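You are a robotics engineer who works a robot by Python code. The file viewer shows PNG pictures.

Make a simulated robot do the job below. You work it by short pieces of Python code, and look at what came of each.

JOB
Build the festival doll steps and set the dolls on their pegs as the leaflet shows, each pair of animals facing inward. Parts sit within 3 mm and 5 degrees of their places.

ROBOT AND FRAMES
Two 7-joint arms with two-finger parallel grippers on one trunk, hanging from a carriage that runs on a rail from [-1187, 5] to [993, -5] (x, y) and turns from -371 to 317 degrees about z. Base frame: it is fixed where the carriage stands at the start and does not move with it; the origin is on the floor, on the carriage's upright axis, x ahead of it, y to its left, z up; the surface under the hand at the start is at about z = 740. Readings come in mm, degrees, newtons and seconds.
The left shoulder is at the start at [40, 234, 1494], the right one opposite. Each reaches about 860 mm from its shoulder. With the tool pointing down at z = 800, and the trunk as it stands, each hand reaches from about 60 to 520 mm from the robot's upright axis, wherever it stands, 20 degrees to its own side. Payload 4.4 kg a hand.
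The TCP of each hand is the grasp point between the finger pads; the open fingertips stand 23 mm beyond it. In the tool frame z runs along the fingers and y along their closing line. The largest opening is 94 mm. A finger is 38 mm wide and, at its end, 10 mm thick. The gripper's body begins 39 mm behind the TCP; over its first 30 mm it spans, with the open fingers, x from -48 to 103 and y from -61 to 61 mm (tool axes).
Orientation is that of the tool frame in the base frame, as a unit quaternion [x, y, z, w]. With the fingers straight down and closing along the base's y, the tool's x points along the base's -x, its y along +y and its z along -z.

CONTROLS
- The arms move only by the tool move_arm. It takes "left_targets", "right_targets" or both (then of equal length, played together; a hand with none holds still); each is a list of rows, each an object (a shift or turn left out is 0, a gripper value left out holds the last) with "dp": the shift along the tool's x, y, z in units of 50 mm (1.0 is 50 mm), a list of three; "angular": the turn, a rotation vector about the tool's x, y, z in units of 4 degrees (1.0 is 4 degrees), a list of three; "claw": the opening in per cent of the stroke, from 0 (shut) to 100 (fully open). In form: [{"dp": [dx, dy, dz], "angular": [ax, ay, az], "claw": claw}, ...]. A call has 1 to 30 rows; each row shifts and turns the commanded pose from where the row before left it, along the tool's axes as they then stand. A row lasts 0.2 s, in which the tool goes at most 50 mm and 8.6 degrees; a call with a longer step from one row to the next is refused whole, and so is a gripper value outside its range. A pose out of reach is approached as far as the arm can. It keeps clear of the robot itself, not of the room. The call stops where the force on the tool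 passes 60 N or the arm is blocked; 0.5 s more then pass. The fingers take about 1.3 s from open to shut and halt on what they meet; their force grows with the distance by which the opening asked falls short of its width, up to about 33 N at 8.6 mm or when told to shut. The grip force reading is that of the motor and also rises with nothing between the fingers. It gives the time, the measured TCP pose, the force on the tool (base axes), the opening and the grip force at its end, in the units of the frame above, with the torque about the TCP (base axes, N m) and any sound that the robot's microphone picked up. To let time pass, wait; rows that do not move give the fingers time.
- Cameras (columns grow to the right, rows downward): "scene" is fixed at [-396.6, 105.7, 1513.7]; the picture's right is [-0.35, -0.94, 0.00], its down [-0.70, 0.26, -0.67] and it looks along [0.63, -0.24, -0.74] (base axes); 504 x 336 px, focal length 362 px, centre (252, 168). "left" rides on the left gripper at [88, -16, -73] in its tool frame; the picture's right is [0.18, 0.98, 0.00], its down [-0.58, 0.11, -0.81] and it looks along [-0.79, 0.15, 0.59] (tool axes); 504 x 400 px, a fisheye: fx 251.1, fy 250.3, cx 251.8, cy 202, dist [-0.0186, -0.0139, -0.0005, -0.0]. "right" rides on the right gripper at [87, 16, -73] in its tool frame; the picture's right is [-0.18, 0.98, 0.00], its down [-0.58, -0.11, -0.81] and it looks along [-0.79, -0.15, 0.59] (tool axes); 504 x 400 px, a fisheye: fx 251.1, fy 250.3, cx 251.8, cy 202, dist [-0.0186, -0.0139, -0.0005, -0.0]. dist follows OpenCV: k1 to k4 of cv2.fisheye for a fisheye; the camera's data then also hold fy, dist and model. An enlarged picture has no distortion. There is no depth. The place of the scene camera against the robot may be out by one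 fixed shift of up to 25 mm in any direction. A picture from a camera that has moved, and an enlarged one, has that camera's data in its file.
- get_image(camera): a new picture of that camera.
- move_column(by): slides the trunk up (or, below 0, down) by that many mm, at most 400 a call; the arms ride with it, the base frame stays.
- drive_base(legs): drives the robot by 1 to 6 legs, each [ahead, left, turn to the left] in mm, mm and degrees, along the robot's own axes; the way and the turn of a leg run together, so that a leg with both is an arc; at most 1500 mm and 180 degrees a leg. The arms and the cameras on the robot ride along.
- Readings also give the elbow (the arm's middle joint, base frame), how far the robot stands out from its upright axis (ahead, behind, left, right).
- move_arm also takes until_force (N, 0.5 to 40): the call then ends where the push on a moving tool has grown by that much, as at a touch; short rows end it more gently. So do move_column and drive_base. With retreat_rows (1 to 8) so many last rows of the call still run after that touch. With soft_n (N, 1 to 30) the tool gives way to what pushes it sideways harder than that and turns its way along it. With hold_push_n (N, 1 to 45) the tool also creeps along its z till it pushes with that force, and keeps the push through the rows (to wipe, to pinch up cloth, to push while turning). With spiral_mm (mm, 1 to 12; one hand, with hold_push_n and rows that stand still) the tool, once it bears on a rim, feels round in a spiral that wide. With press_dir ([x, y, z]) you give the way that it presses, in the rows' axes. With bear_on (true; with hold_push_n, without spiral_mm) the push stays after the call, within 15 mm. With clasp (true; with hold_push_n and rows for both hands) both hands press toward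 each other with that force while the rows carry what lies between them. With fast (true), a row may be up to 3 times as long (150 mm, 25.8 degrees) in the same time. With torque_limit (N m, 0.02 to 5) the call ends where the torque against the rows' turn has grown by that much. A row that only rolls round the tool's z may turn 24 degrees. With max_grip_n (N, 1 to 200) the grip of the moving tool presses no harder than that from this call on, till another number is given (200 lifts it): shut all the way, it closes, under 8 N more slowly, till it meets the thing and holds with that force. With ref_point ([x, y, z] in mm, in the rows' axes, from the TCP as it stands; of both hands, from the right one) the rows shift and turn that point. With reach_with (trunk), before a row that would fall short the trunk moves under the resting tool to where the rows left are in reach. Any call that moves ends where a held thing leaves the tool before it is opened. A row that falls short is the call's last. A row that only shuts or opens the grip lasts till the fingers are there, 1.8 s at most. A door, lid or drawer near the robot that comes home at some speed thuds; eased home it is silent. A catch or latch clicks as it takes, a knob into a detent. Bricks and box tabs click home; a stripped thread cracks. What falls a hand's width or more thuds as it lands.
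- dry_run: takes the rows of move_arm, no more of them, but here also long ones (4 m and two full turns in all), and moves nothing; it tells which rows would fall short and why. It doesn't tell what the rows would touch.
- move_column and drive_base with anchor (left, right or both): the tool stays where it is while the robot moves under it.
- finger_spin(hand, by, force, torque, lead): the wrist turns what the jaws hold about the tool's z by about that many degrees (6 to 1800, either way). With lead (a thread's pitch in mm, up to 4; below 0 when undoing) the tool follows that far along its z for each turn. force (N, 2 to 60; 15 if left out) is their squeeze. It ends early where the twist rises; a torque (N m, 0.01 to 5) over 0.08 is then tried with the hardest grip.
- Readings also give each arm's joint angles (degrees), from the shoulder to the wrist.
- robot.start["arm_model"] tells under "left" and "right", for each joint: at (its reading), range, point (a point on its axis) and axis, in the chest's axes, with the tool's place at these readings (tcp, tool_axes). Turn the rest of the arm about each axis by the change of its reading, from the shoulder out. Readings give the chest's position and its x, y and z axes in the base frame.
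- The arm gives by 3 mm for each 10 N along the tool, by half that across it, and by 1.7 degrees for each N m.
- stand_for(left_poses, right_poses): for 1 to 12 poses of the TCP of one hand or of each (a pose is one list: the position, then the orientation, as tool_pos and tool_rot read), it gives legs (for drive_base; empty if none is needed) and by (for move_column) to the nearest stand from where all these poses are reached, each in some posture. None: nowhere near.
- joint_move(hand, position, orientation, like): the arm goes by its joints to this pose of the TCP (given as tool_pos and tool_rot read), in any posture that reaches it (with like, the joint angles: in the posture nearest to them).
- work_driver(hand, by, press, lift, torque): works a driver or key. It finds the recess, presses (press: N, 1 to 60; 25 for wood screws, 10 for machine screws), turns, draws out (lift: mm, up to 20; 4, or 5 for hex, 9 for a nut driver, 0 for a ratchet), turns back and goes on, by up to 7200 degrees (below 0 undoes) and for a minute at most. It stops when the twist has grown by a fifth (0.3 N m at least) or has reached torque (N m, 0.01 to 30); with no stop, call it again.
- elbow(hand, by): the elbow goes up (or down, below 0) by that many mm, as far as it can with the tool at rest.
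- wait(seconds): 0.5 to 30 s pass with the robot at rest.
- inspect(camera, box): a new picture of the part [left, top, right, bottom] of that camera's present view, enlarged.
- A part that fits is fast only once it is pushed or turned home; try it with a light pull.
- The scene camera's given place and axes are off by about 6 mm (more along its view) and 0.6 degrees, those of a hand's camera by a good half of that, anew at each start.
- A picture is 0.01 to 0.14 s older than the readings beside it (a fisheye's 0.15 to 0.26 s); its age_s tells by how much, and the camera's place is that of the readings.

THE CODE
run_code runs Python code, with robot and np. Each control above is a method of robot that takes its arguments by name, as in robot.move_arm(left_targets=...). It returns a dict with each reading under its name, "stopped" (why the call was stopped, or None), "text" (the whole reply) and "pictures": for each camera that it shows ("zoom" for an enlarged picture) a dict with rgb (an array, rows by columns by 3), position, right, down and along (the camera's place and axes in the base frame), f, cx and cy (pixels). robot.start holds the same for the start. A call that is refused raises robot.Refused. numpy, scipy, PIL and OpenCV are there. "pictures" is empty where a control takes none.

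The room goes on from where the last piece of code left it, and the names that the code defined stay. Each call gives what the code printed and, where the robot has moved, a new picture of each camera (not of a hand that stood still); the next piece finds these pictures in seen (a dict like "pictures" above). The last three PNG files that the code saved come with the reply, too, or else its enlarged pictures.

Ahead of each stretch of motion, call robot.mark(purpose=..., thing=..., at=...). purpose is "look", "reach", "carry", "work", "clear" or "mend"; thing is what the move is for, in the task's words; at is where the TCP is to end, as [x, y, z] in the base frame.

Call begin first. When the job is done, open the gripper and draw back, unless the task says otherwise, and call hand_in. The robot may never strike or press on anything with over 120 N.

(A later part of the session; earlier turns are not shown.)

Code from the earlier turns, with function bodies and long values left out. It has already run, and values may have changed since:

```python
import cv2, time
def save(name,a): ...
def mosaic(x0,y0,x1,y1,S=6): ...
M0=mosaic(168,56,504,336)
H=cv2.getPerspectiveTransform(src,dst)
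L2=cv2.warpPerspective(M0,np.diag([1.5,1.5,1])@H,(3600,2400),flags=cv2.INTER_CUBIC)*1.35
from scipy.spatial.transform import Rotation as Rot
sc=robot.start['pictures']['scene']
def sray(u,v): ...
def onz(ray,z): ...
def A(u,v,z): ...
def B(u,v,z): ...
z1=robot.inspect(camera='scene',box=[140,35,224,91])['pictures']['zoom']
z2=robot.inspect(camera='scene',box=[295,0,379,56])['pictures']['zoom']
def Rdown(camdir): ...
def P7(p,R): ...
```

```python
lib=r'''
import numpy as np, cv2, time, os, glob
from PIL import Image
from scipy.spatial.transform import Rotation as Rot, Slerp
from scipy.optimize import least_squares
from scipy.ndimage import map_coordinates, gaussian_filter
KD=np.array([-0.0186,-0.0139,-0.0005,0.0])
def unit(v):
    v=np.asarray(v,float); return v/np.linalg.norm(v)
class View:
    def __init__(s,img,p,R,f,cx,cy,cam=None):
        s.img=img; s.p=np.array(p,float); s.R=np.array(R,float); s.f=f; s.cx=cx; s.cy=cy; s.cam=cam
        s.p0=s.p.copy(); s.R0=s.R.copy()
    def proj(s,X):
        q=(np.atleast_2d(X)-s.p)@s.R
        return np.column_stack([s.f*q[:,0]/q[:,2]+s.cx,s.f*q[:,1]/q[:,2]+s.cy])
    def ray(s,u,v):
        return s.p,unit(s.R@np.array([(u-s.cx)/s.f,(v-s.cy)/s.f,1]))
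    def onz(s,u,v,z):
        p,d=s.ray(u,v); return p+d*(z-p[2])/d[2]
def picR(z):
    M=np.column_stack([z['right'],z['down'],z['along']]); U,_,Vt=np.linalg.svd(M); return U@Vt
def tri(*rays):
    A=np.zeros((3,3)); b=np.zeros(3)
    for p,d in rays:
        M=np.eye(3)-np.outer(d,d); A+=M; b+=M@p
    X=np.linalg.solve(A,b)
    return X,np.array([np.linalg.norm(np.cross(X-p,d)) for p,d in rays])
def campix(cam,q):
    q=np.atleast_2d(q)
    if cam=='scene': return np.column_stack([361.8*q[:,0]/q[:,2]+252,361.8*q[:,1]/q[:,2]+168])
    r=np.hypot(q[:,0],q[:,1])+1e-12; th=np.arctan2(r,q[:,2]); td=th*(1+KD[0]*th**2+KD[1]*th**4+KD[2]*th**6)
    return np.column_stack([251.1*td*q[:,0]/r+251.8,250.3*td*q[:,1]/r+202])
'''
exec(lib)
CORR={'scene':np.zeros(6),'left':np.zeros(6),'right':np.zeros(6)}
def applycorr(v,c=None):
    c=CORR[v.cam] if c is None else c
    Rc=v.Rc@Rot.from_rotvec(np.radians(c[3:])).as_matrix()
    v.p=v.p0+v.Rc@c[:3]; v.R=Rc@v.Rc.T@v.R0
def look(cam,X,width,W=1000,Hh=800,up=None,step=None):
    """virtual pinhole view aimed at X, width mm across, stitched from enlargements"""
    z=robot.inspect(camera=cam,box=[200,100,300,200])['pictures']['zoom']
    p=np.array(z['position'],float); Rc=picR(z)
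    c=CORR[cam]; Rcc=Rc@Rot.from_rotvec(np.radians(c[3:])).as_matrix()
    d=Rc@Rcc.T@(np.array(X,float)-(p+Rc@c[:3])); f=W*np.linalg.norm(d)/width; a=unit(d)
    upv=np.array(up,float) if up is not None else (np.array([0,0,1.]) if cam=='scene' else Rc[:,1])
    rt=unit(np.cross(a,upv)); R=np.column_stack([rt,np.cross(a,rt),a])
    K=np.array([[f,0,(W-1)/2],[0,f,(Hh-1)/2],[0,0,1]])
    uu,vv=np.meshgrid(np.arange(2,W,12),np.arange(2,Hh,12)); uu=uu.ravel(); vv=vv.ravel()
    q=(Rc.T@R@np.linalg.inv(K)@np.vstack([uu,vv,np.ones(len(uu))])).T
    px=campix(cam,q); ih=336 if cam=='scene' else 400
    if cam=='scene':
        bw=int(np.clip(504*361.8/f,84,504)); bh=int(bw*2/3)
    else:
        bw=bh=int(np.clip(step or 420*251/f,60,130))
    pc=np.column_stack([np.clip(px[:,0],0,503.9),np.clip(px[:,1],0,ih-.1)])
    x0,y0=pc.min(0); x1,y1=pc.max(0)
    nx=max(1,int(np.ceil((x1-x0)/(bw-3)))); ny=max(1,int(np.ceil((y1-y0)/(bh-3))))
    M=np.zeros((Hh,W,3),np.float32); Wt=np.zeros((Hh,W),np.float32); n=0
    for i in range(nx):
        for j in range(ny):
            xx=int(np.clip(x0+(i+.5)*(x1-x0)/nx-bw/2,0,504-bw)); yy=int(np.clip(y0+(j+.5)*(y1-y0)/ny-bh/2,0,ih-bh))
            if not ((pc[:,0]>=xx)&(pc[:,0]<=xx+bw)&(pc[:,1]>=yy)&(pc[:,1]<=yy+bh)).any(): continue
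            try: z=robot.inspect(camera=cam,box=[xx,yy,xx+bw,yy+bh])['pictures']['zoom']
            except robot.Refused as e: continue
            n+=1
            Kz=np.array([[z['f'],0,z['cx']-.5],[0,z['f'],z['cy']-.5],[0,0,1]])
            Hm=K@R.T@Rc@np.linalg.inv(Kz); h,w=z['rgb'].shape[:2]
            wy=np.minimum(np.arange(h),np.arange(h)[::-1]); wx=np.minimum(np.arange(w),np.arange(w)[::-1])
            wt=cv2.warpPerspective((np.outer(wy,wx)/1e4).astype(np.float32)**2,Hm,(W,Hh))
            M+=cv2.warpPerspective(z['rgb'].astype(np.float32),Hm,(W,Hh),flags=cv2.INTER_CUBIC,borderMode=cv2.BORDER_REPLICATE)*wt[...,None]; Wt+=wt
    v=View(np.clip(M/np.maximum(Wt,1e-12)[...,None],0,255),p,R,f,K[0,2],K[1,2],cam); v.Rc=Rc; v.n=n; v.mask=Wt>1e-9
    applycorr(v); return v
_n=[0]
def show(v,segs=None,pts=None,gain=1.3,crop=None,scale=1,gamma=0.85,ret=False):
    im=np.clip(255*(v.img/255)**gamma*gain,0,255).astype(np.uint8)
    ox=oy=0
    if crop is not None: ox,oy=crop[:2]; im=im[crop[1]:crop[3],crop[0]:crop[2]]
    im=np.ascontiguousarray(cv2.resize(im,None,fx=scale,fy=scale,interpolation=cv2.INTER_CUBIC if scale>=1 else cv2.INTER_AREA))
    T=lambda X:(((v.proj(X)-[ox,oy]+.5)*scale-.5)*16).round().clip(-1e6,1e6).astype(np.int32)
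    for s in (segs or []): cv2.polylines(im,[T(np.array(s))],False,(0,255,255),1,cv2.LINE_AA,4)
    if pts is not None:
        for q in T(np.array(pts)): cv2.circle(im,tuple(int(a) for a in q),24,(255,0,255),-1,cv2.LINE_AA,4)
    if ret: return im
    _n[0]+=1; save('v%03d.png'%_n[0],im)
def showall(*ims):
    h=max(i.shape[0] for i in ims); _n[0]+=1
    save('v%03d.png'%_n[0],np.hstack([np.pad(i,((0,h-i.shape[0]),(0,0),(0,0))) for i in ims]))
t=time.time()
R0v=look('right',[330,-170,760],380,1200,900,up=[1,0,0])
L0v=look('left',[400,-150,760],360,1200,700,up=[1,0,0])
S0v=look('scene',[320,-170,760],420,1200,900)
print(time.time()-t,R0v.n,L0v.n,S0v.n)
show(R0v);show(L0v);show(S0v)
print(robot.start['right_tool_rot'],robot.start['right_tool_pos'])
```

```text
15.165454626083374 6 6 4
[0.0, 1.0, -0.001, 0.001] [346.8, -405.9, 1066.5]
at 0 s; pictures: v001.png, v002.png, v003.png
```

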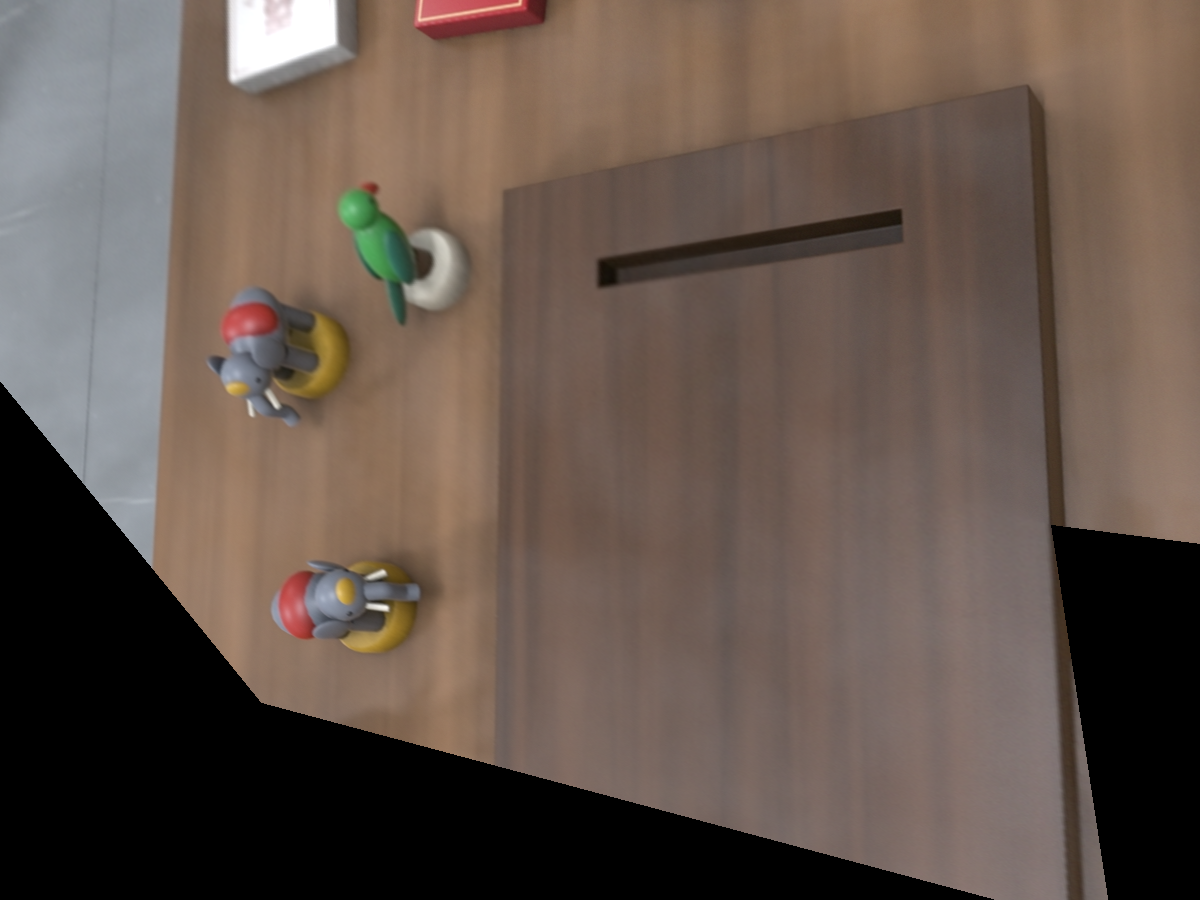

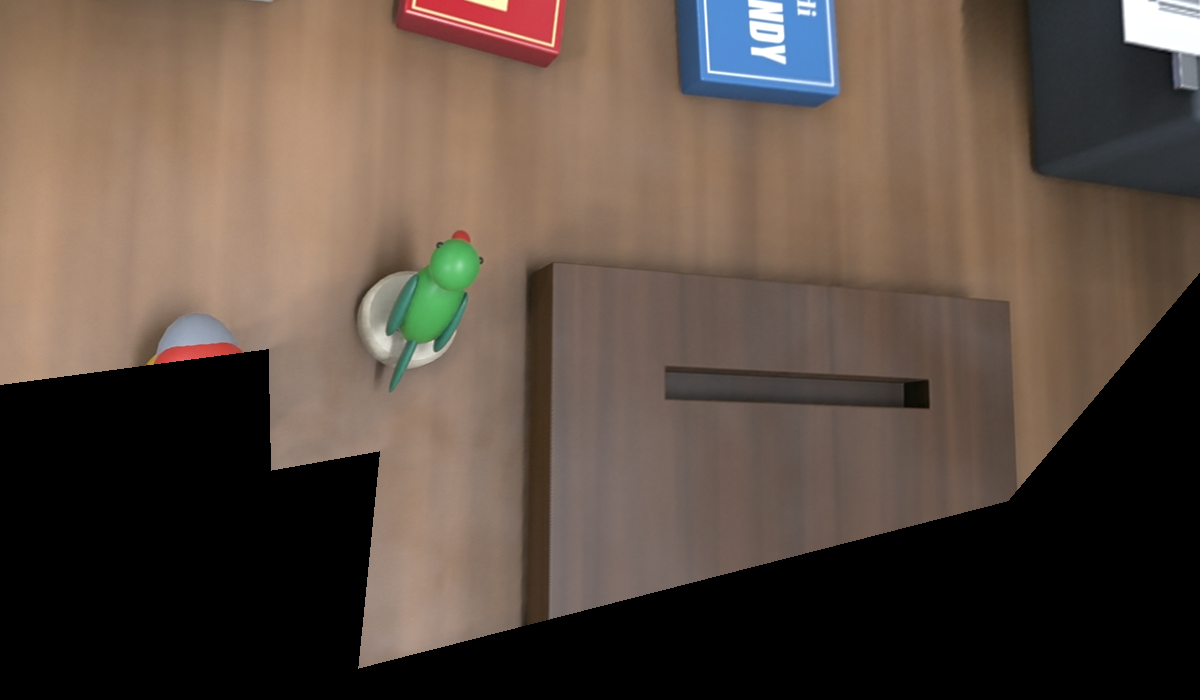

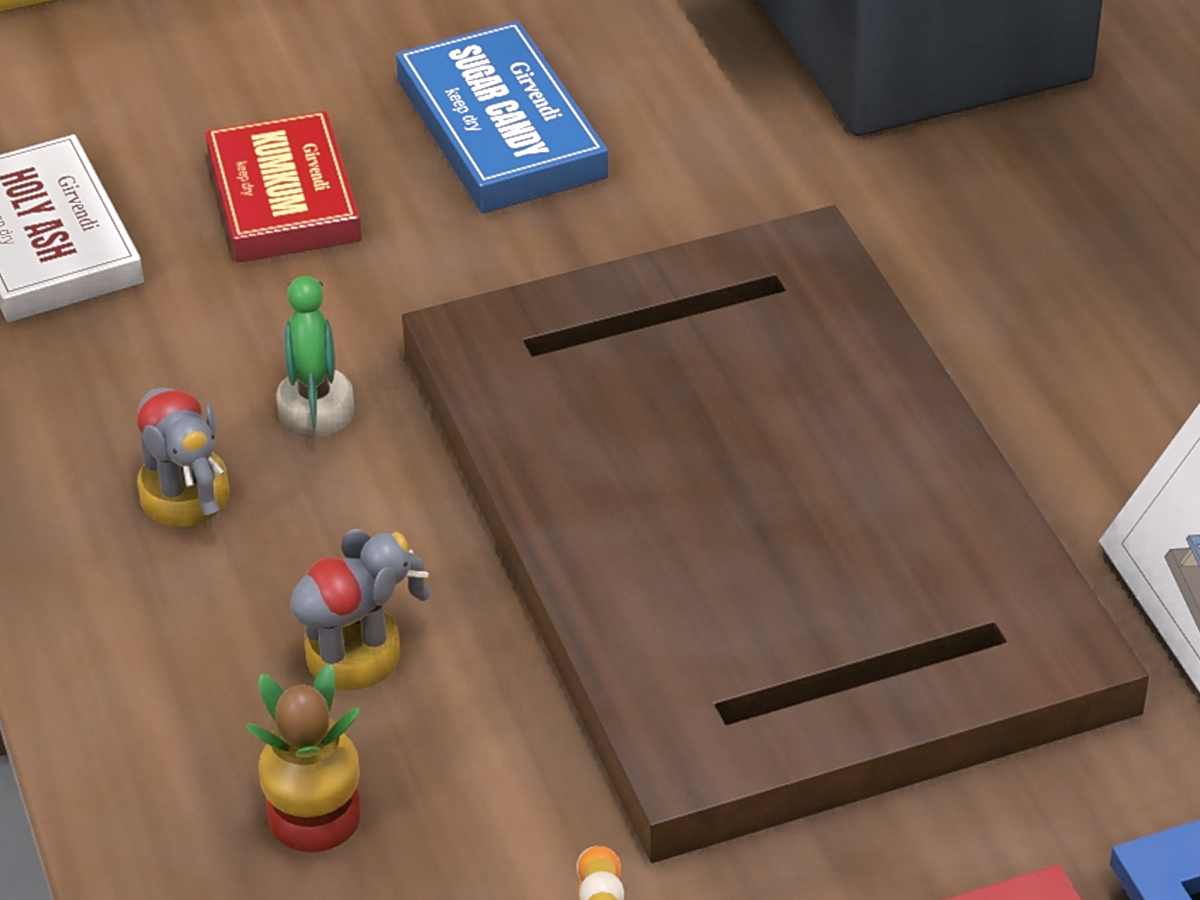

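```python
MV=View(M0,sc['position'],picR(sc),361.8*6,252*6-.5+2.5*0,168*6-.5,'scene'); MV.Rc=picR(sc)
def Rz(a): return Rot.from_euler('z',a,degrees=True).as_matrix()
names=['bx','by','bz','byaw','L','W','T','S','sl','sw','hx','hy','hz']
x0=[285,-213,758,0,254,174,18,185,100,10,395,-87,795]
def bpt(P,k):
    bx,by,bz,yaw,L,W,T,S,sl,sw=P[:10]
    if k[0]=='h': return np.array(P[10:13])
    if k[0]=='c': q=[k[1]*L/2,k[2]*W/2,-k[3]*T]
    else: q=[k[1]*S/2+k[2]*sw/2,k[3]*sl/2,0]
    return np.array([bx,by,bz])+Rz(yaw)@q
obs=[(R0v,('c',1,1,0),(503,190)),(R0v,('c',1,-1,0),(1028,84)),(R0v,('c',1,-1,1),(1044,109)),(R0v,('s',1,1,1),(598,259)),(R0v,('s',1,-1,1),(598,288)),(R0v,('s',1,1,-1),(902,208)),(R0v,('s',1,-1,-1),(903,241)),(R0v,('h',),(358,209)),
(L0v,('c',1,1,0),(553,262)),(L0v,('c',1,1,1),(532,273)),(L0v,('c',1,-1,0),(1009,301)),(L0v,('s',1,1,1),(665,366)),(L0v,('s',1,-1,1),(665,399)),(L0v,('s',1,1,-1),(928,379)),(L0v,('s',1,-1,-1),(929,408)),(L0v,('h',),(454,265)),
(S0v,('c',1,1,0),(402,315)),(S0v,('c',1,-1,0),(835,205)),(S0v,('c',-1,-1,0),(1148,676)),(S0v,('c',-1,-1,1),(1143,713)),(S0v,('c',-1,1,0),(650,824)),(S0v,('c',-1,1,1),(651,862)),
(S0v,('s',1,1,1),(523,339)),(S0v,('s',1,-1,1),(531,357)),(S0v,('s',1,1,-1),(776,275)),(S0v,('s',1,-1,-1),(786,291)),
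(S0v,('s',-1,1,1),(713,703)),(S0v,('s',-1,-1,1),(724,725)),(S0v,('s',-1,1,-1),(994,622)),(S0v,('s',-1,-1,-1),(1007,642)),(S0v,('h',),(305,294))]
def res(x):
    P=x[:13]; C={'scene':x[13:19],'left':x[19:25],'right':x[25:31]}
    for v in (R0v,L0v,S0v): applycorr(v,C[v.cam])
    r=[(v.proj(bpt(P,k))[0]-uv) for v,k,uv in obs]
    return np.concatenate(r+[C['scene']/[15,15,15,.4,.4,.4],C['left']/[2,2,2,.25,.25,.25],C['right']/[2,2,2,.25,.25,.25]])
s=least_squares(res,np.r_[x0,np.zeros(18)])
sd=np.sqrt(np.diag(np.linalg.inv(s.jac.T@s.jac)))
print({n:(round(a,2),round(b,2)) for n,a,b in zip(names,s.x,sd)}); print(s.x[13:].reshape(3,6)); print(sd[13:].reshape(3,6)); print(res(s.x))
CORR.update(scene=s.x[13:19].copy(),left=s.x[19:25].copy(),right=s.x[25:31].copy()); applycorr(MV)
S1v=look('scene',[-105,-45,800],250,1000,1000); show(S1v)
```

```text
{'bx': (np.float64(295.02), np.float64(1.8)), 'by': (np.float64(-221.61), np.float64(1.61)), 'bz': (np.float64(760.18), np.float64(3.36)), 'byaw': (np.float64(-0.31), np.float64(0.17)), 'L': (np.float64(257.17), np.float64(2.18)), 'W': (np.float64(174.87), np.float64(1.36)), 'T': (np.float64(19.07), np.float64(0.38)), 'S': (np.float64(188.07), np.float64(1.67)), 'sl': (np.float64(100.76), np.float64(0.78)), 'sw': (np.float64(9.89), np.float64(0.2)), 'hx': (np.float64(414.71), np.float64(1.97)), 'hy': (np.float64(-97.0), np.float64(1.76)), 'hz': (np.float64(790.05), np.float64(3.21))}
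[[16.69 -6.72 -2.14  0.1  -0.69  0.09]
 [ 0.69  0.36 -0.92  0.14 -0.1   0.06]
 [-0.15 -0.33  1.15 -0.12 -0.21  0.01]]
[[4.54 4.69 6.36 0.19 0.22 0.15]
 [1.84 1.64 1.72 0.22 0.19 0.17]
 [1.91 1.65 1.63 0.21 0.19 0.17]]
[ 0.29 -0.32  0.38  0.47 -0.19 -0.69 -0.19 -0.65 -0.28  0.06 -0.17  0.19 -0.09  0.37  0.34  0.46 -0.36 -0.02 -0.15  0.26 -0.44  0.45 -0.12  0.21
 -0.   -0.72  0.52  0.14  0.49 -0.13  0.08 -0.07 -0.44 -1.15  0.38 -0.02  0.49 -0.79 -1.09  0.28  0.68  0.18 -0.41 -0.13 -0.62  1.    0.36  0.06
  0.05  0.14  0.31  0.47  0.37  0.27  0.76 -0.06 -0.21 -0.23 -0.26  0.39 -0.42 -0.4   1.11 -0.45 -0.14  0.26 -1.73  0.24  0.35  0.18 -0.46  0.57
 -0.42  0.25 -0.07 -0.16  0.58 -0.48 -0.83  0.03]
at 0 s; pictures: v004.png
```

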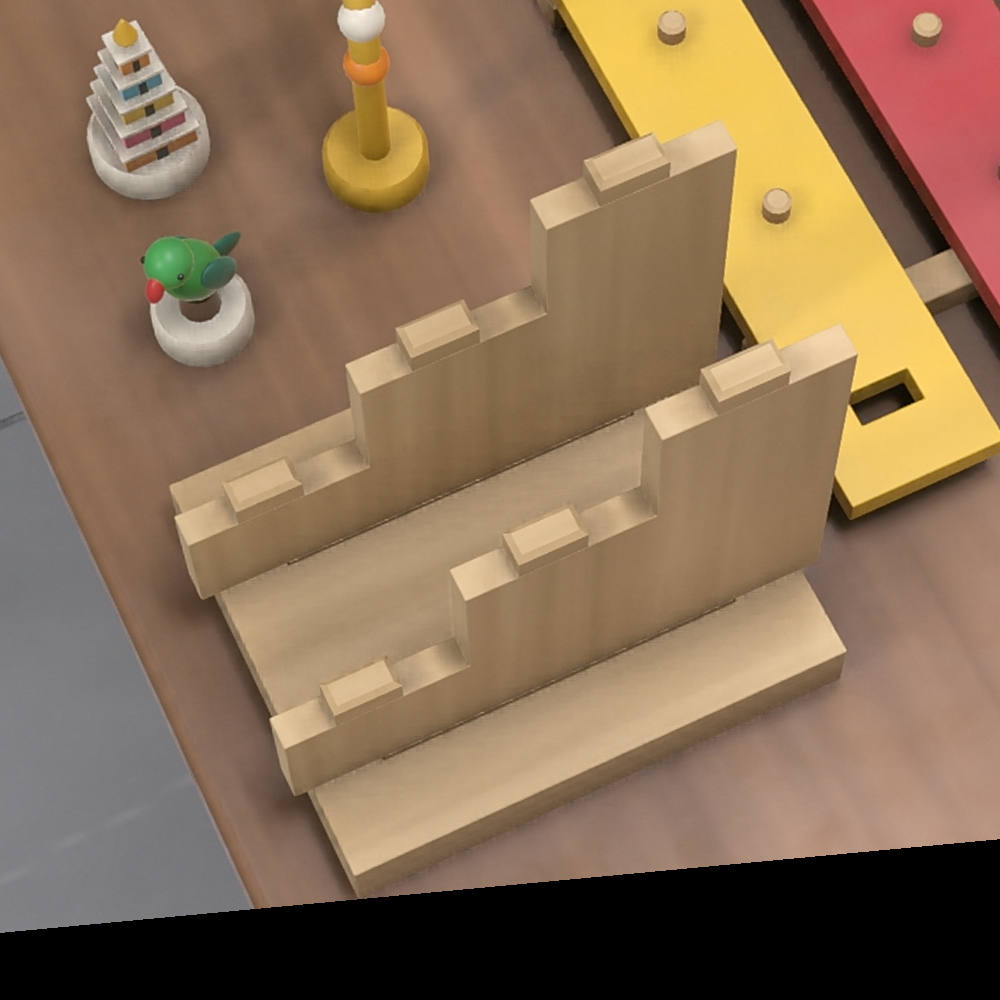

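```python
TZ=741.1
def res2(x):
    x1,y1,x2,y2,yaw,zr,run,h1,rise,th,rx,ry,rw=x
    r=[]
    def sp(i,q): return np.array([(x1,y1,zr),(x2,y2,zr)][i])+Rz(yaw)@np.array(q)
    a=-th/2
    O=[(1,(a,1.5*run,0),(298,794)),(1,(a,1.5*run,h1),(284,751)),(1,(-a,1.5*run,h1),(270,718)),(1,(a,.5*run,h1),(469,667)),(1,(a,.5*run,h1+rise),(466,601)),(1,(-a,.5*run,h1+rise),(450,570)),
       (1,(a,-.5*run,h1+rise),(657,515)),(1,(a,-.5*run,h1+2*rise),(661,440)),(1,(-a,-.5*run,h1+2*rise),(644,408)),(1,(a,-1.5*run,h1+2*rise),(858,354)),(1,(-a,-1.5*run,h1+2*rise),(839,322)),(1,(a,-1.5*run,0),(818,558)),
       (0,(a,1.5*run,0),(202,599)),(0,(a,1.5*run,h1),(187,546)),(0,(-a,1.5*run,h1),(175,517)),(0,(a,.5*run,h1),(369,467)),(0,(a,.5*run,h1+rise),(359,393)),(0,(-a,.5*run,h1+rise),(345,364)),
       (0,(a,-.5*run,h1+rise),(546,313)),(0,(a,-.5*run,h1+2*rise),(545,229)),(0,(-a,-.5*run,h1+2*rise),(530,201)),(0,(a,-1.5*run,h1+2*rise),(738,148)),(0,(-a,-1.5*run,h1+2*rise),(721,120)),(0,(a,-1.5*run,0),(714,375))]
    for i,q,uv in O: r.append(S1v.proj(sp(i,q))[0]-uv)
    for q,z,uv in [((0,rw/2,0),zr,(356,877)),((0,rw/2,0),TZ,(359,898)),((0,-rw/2,0),zr,(846,650)),((0,-rw/2,0),TZ,(840,678))]:
        r.append(S1v.proj(np.array([rx,ry,z])+Rz(yaw)@q)[0]-uv)
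    return np.concatenate(r)
s2=least_squares(res2,[-70,-45,-130,-45,0,758,50,30,45,9,-160,-45,140]); print(s2.x, np.std(s2.fun))
for n,(u,v) in dict(par1=(243+1080,235+600),el1=(150+1080,292+600),el2=(269+1080,405+600),pot=(241+1080,520+600),tower=(178+1200,345+1080),par2=(203+1200,470+1080),a1=(322+1200,170+1080),a2=(334+1200,368+1080)).items(): print(n,MV.onz(u,v,753))
print('leaf',[MV.onz(u+305*6,v+56*6,TZ) for u,v in [(48,608),(546,1366),(964,1209)]])
p,d=MV.ray(437+305*6,86+56*6); X=MV.onz(48+305*6,608+56*6,TZ); print('leaf top',p+d*(X[0]-p[0])/d[0])
for n,pp in dict(y=[(414,157),(512,127),(772,620),(659,660)],r=[(550,115),(645,87),(925,563),(816,601)],b=[(682,75),(775,47),(1074,509),(968,546)]).items(): print(n,np.mean([MV.onz(u+1200,v+1080,761) for u,v in pp],0))
AM=robot.start['arm_model']
def fk(h,q):
    m=AM[h]; R=np.eye(3); t=np.zeros(3); pts=[]; ax=[]
    for i in range(7):
        p=R@np.array(m['point'][i])+t; a=R@unit(m['axis'][i]); pts.append(p); ax.append(a)
        Q=Rot.from_rotvec(a*np.radians(q[i]-m['at'][i])).as_matrix(); R=Q@R; t=Q@(t-p)+p
    return R@np.array(m['tcp'])+t,R@np.array(m['tool_axes']).T,np.array(pts),np.array(ax)
def ik(h,p,R,q0,chest=(0,0,1495),head=0,it=150):
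    p=Rz(head).T@(np.array(p)-chest); R=Rz(head).T@R; q=np.array(q0,float); rg=np.array(AM[h]['range'])
    for k in range(it):
        t,Q,pts,ax=fk(h,q); e=np.r_[(p-t)/300,Rot.from_matrix(R@Q.T).as_rotvec()]
        J=np.vstack([np.cross(ax,t-pts).T/300,ax.T]); Ji=J.T@np.linalg.inv(J@J.T+1e-3*np.eye(6))
        mg=np.maximum(0,25-(q-rg[:,0]))-np.maximum(0,25-(rg[:,1]-q))
        dq=np.degrees(Ji@e)+(np.eye(7)-Ji@J)@mg*.2*(k<it-20); dq*=min(1,5/np.abs(dq).max()); q=np.clip(q+dq,rg[:,0],rg[:,1])
    return q,np.linalg.norm(e)*300,Rz(head)@pts[3]+chest
for dz in (0,-60):
  for cd in (90,-90):
    q=AM['right']['at']
    for p in ([-130,-85,950],[-130,-85,850],[389,-260,850]):
        q,e,el=ik('right',p,Rdown(cd),q,chest=(0,0,1495+dz)); print(dz,cd,p,q.round(),round(e,1),el.round())
```

```text
[ -75.92  -45.01 -135.68  -44.72   -0.15  760.21   49.76   34.56   42.05    8.82 -166.3   -44.6   139.18] 0.9610715471813579
par1 [399.37 -93.71 753.  ]
el1 [376.2  -38.06 753.  ]
el2 [282.11 -71.09 753.  ]
pot [219.12 -38.09 753.  ]
tower [ 58.16 -13.52 753.  ]
par2 [  1.62  -5.52 753.  ]
a1 [119.04 -98.48 753.  ]
a2 [ 26.   -69.05 753.  ]
leaf [array([ 238.81, -331.01,  741.1 ]), array([-178.84, -327.89,  741.1 ]), array([-181.5 , -519.21,  741.1 ])]
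leaf top [ 238.81 -479.15 1003.73]
y [ -13.02 -158.18  761.  ]
r [ -13.18 -221.97  761.  ]
b [ -13.64 -285.89  761.  ]
0 90 [-130, -85, 950] [-52.  23. -55. 112. -33. -67. 157.] 0.0 [-229. -358. 1263.]
0 90 [-130, -85, 850] [-49.  14. -44.  92. -33. -51. 152.] 0.0 [-226. -301. 1238.]
0 90 [389, -260, 850] [  7.  22. -31.  74.  24. -71. 112.] 0.0 [ 109. -360. 1147.]
0 -90 [-130, -85, 950] [-27.  31. -86. 112. -25. -80.   1.] 0.0 [-111. -401. 1194.]
0 -90 [-130, -85, 850] [-23.  26. -85.  92. -23. -66.   5.] 0.0 [ -95. -368. 1171.]
0 -90 [389, -260, 850] [ 25.  35. -70.  74.  43. -58. -46.] 0.0 [ 184. -426. 1206.]
-60 90 [-130, -85, 950] [-52.  27. -62. 122. -36. -77. 159.] 0.0 [-224. -381. 1212.]
-60 90 [-130, -85, 850] [-51.  20. -51. 104. -33. -61. 155.] 0.0 [-230. -337. 1195.]
-60 90 [389, -260, 850] [  6.  26. -30.  88.  26. -80. 116.] 0.0 [ 100. -387. 1097.]
-60 -90 [-130, -85, 950] [-29.  33. -89. 122. -28. -89.  -1.] 0.0 [-119. -410. 1143.]
-60 -90 [-130, -85, 850] [-25.  29. -87. 104. -24. -75.   3.] 0.0 [-100. -391. 1124.]
-60 -90 [389, -260, 850] [ 24.  40. -65.  88.  42. -67. -44.] 0.0 [ 174. -455. 1162.]
at 0 s; pictures: none, as the robot has not moved
```

```python
lib2=r'''
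def rd(r,h='right'): return np.array(r[h+'_tool_pos'],float),Rot.from_quat(r[h+'_tool_rot']).as_matrix()
def path(p0,R0,wps,v=42,w=7.5,rad=35,acc=14,vend=None):
    """wps: list of (p,R or None); corners rounded; returns poses per row"""
    P=[np.array(p0,float)]+[np.array(a[0],float) for a in wps]; Rs=[R0]+[a[1] for a in wps]
    if Rs[-1] is None: Rs[-1]=[r for r in Rs if r is not None][-1]
    seg=np.array([max(np.linalg.norm(P[i+1]-P[i]),1e-3) for i in range(len(P)-1)]); S=np.r_[0,np.cumsum(seg)]
    ks=[i for i,r in enumerate(Rs) if r is not None]; sl=Slerp(S[ks],Rot.from_matrix([Rs[i] for i in ks]))
    s=np.linspace(0,S[-1],1500); X=np.column_stack([np.interp(s,S,np.array(P)[:,k]) for k in range(3)])
    for i in range(1,len(P)-1):
        r=wps[i-1][2] if len(wps[i-1])>2 else rad
        r=min(r,seg[i-1]*(.5 if i>1 else .9),seg[i]*(.5 if i<len(P)-2 else .95)); m=np.abs(s-S[i])<r; t=((s[m]-S[i]+r)/(2*r))[:,None]
        a=P[i]+(P[i-1]-P[i])/seg[i-1]*r; b=P[i]+(P[i+1]-P[i])/seg[i]*r; X[m]=(1-t)**2*a+2*t*(1-t)*P[i]+t*t*b
    Q=sl(s); dl=np.linalg.norm(np.diff(X,axis=0),axis=1); da=np.degrees((Q[:-1].inv()*Q[1:]).magnitude())
    u=np.r_[0,np.cumsum(np.maximum(dl,da*v/w)+1e-9)]; um=(u[1:]+u[:-1])/2
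    sp=np.minimum(v,np.minimum(np.sqrt(2*acc*um),np.sqrt(2*(vend or acc)*(u[-1]-um))))
    T=np.r_[0,np.cumsum(np.diff(u)/sp)]; n=max(1,int(np.ceil(T[-1]))); si=np.clip(np.interp(np.linspace(0,T[-1],n+1)[1:],T,s),0,S[-1])
    return [(np.array([np.interp(a,s,X[:,k]) for k in range(3)]),sl(a).as_matrix()) for a in si]
def torows(p,R,poses,gap=None,gap_from=0):
    rows=[]
    for i,(q,Q) in enumerate(poses):
        row={'dp':[float(a) for a in R.T@(q-p)/50],'angular':[float(a) for a in np.degrees(Rot.from_matrix(R.T@Q).as_rotvec())/4]}
        if gap is not None and i>=gap_from: row['claw']=float(np.clip(gap/94*100,0,100))
        rows.append(row); p,R=q,Q
    return rows
def dry(wps,h='right',**k):
    rows=torows(*CMD[h],[(np.array(a[0],float),a[1]) for a in wps]); print(robot.dry_run(**{h+'_targets':rows})['text'])
def rep(r,h='right'):
    p,R=rd(r,h); LOG.append((h,CMD[h][0].copy(),CMD[h][1].copy(),{k:v for k,v in r.items() if k!='pictures'}))
    print('t',r['clock'],'stop',r['stopped'],'| cmd',CMD[h][0],'meas-cmd',p-CMD[h][0],'rot',np.degrees(Rot.from_matrix(R@CMD[h][1].T).as_rotvec()),'| F',r[h+'_wrist_force'],'T',r[h+'_ft_torque'],'gap',r[h+'_finger_gap'],r[h+'_finger_force'],'| q',r[h+'_joint angles'],'chest',r['chest position'][2])
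    ex={k:v for k,v in r.items() if k not in robot.start}
    if ex: print('   ',ex)
    ls=[l for l in r['text'].split('\n') if l.split(':')[0] not in r]
    if ls: print('   ',ls)
def go(wps,h='right',gap=None,gap_from=0,v=42,w=7.5,rad=35,acc=14,vend=None,hold=0,**kw):
    global LAST
    poses=path(*CMD[h],wps,v,w,rad,acc,vend); poses+=[poses[-1]]*hold
    assert len(poses)<=30,len(poses)
    r=robot.move_arm(**{h+'_targets':torows(*CMD[h],poses,gap,gap_from)},**kw)
    CMD[h]=poses[-1]; rep(r,h); LAST=r
    if r['stopped']: CMD[h]=rd(r,h)
    return r
def grip(gap,h='right',n=1,**kw):
    global LAST
    r=robot.move_arm(**{h+'_targets':[{'claw':float(gap/94*100)}]*n},**kw); rep(r,h); LAST=r; return r
def mark(purpose,thing,at): robot.mark(purpose=purpose,thing=thing,at=[float(a) for a in at])
'''
exec(lib2)
LOG=[]; CMD={h:rd(robot.start,h) for h in ('left','right')}
RS=Rdown(-90.2)
dry([([135,-248,1005],Rdown(225)),([-76,-90,945],RS),([-76,-90,860],RS),([-76,-90,960],RS),([100,-240,980],RS),([389,-266,920],RS),([389,-266,860],RS),([389,-266,930],RS),([-136,-90,930],RS),([-136,-90,860],RS),([-136,-90,960],RS),([201,-266,920],RS),([201,-266,860],RS),([201,-266,930],RS),([-13,-286,850],Rdown(180)),([-13,-286,772],Rdown(180)),([-13,-158,772],Rdown(180)),([295,-172,815],Rdown(180))])
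```

```text
every row is in reach
at 0 s; pictures: scene
```

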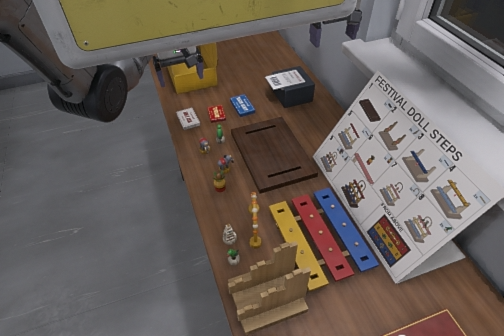

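```python
mark('reach','first stepped side',[-76,-90,860])
r=go([([-76,-90,935],RS)],gap=40)
print(r['text'])
R1v=look('right',[-95,-50,815],260,1100,1000,up=[0,0,1]); show(R1v,gain=1.1)
```

```text
t 3.6 stop None | cmd [-76. -90. 935.] meas-cmd [-0.2  1.2  0.8] rot [-0.08 -0.08 -0.12] | F [-0.9, 0.1, 0.0] T [0.02, -0.01, 0.02] gap 39.5 0.1 | q [-21.1, 31.7, -84.3, 113.6, -18.4, -80.8, -1.6] chest 1495.4
    {"right joints allow a turn about the tool's z of": [230.0, -220.0]}
clock: 3.6
left_tool_pos: [449.2, -14.1, 980.5]
left_tool_rot: [0.0, 1.0, 0.0, 0.0]
left_wrist_force: [0.5, 0.0, -0.3]
left_ft_torque: [-0.02, 0.0, 0.0]
left_finger_gap: 93.8
left_finger_force: 0.1
left_joint angles: [18.6, -6.2, -35.6, 75.1, 5.9, -93.8, 36.0]
left_elbow: [181.0, 174.4, 1152.2]
right_tool_pos: [-76.2, -88.8, 935.8]
right_tool_rot: [-0.705, 0.709, -0.001, 0.0]
right_wrist_force: [-0.9, 0.1, 0.0]
right_ft_torque: [0.02, -0.01, 0.02]
right_finger_gap: 39.5
right_finger_force: 0.1
right_joint angles: [-21.1, 31.7, -84.3, 113.6, -18.4, -80.8, -1.6]
right_elbow: [-78.6, -404.9, 1179.8]
right joints allow a turn about the tool's z of: [230.0, -220.0]
trunk travel left (down, up): [-631.0, 139.0]
robot x, y, heading: [-0.4, 1.3, -0.0]
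stands out: [502.0, 140.0, 298.0, 471.0]
chest position: [0.7, 0.4, 1495.4]
chest axes: [[1.0, 0.0, -0.0001], [0.0, 1.0, 0.0001], [0.0001, -0.0001, 1.0]]
at 4 s; pictures: scene, right, v005.png
```

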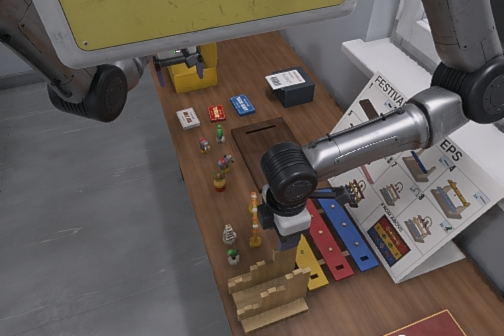

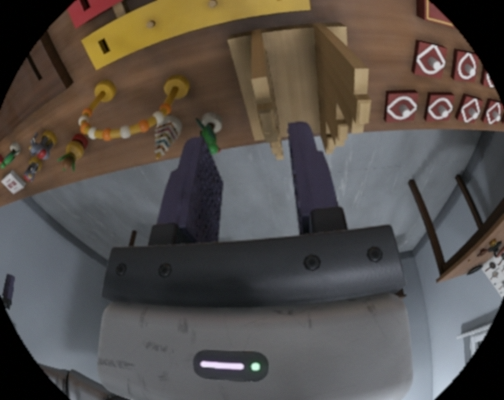

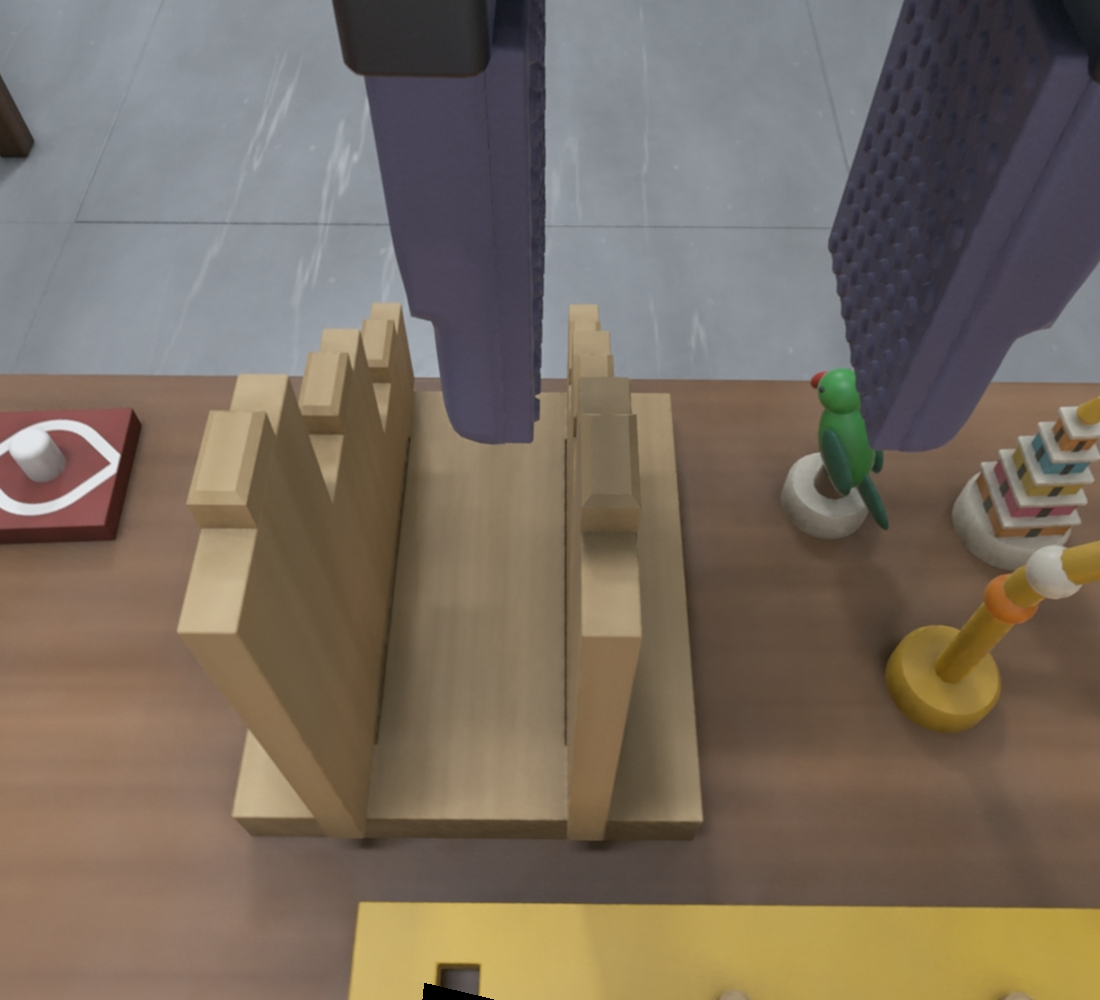

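```python
R2v=look('right',[90,-110,775],330,1200,1000,up=[0,0,1]); show(R2v,gain=1.1)
R3v=look('right',[250,-150,760],400,1200,900,up=[0,0,1]); show(R3v,gain=1.1)
S2v=look('scene',[-76,-100,930],200,900,800); show(S2v)
p,R=rd(LAST); print(R.T@(R1v.p0-p), R.T@R1v.Rc)
p,R=rd(robot.start); print(R.T@(R0v.p0-p), R.T@R0v.Rc)
print(fk('right',LAST['right_joint angles'])[0]+LAST['chest position'], R1v.p0-RS@[87,16,-73])
```

```text
[ 86.6   16.91 -72.7 ] [[-0.18 -0.58 -0.79]
 [ 0.98 -0.11 -0.15]
 [ 0.   -0.8   0.59]]
[ 86.75  17.25 -73.51] [[-0.18 -0.58 -0.79]
 [ 0.98 -0.11 -0.15]
 [-0.   -0.81  0.59]]
[-75.22 -88.16 937.81] [-77.4  -88.26 935.6 ]
at 4 s; pictures: v006.png, v007.png, v008.png
```

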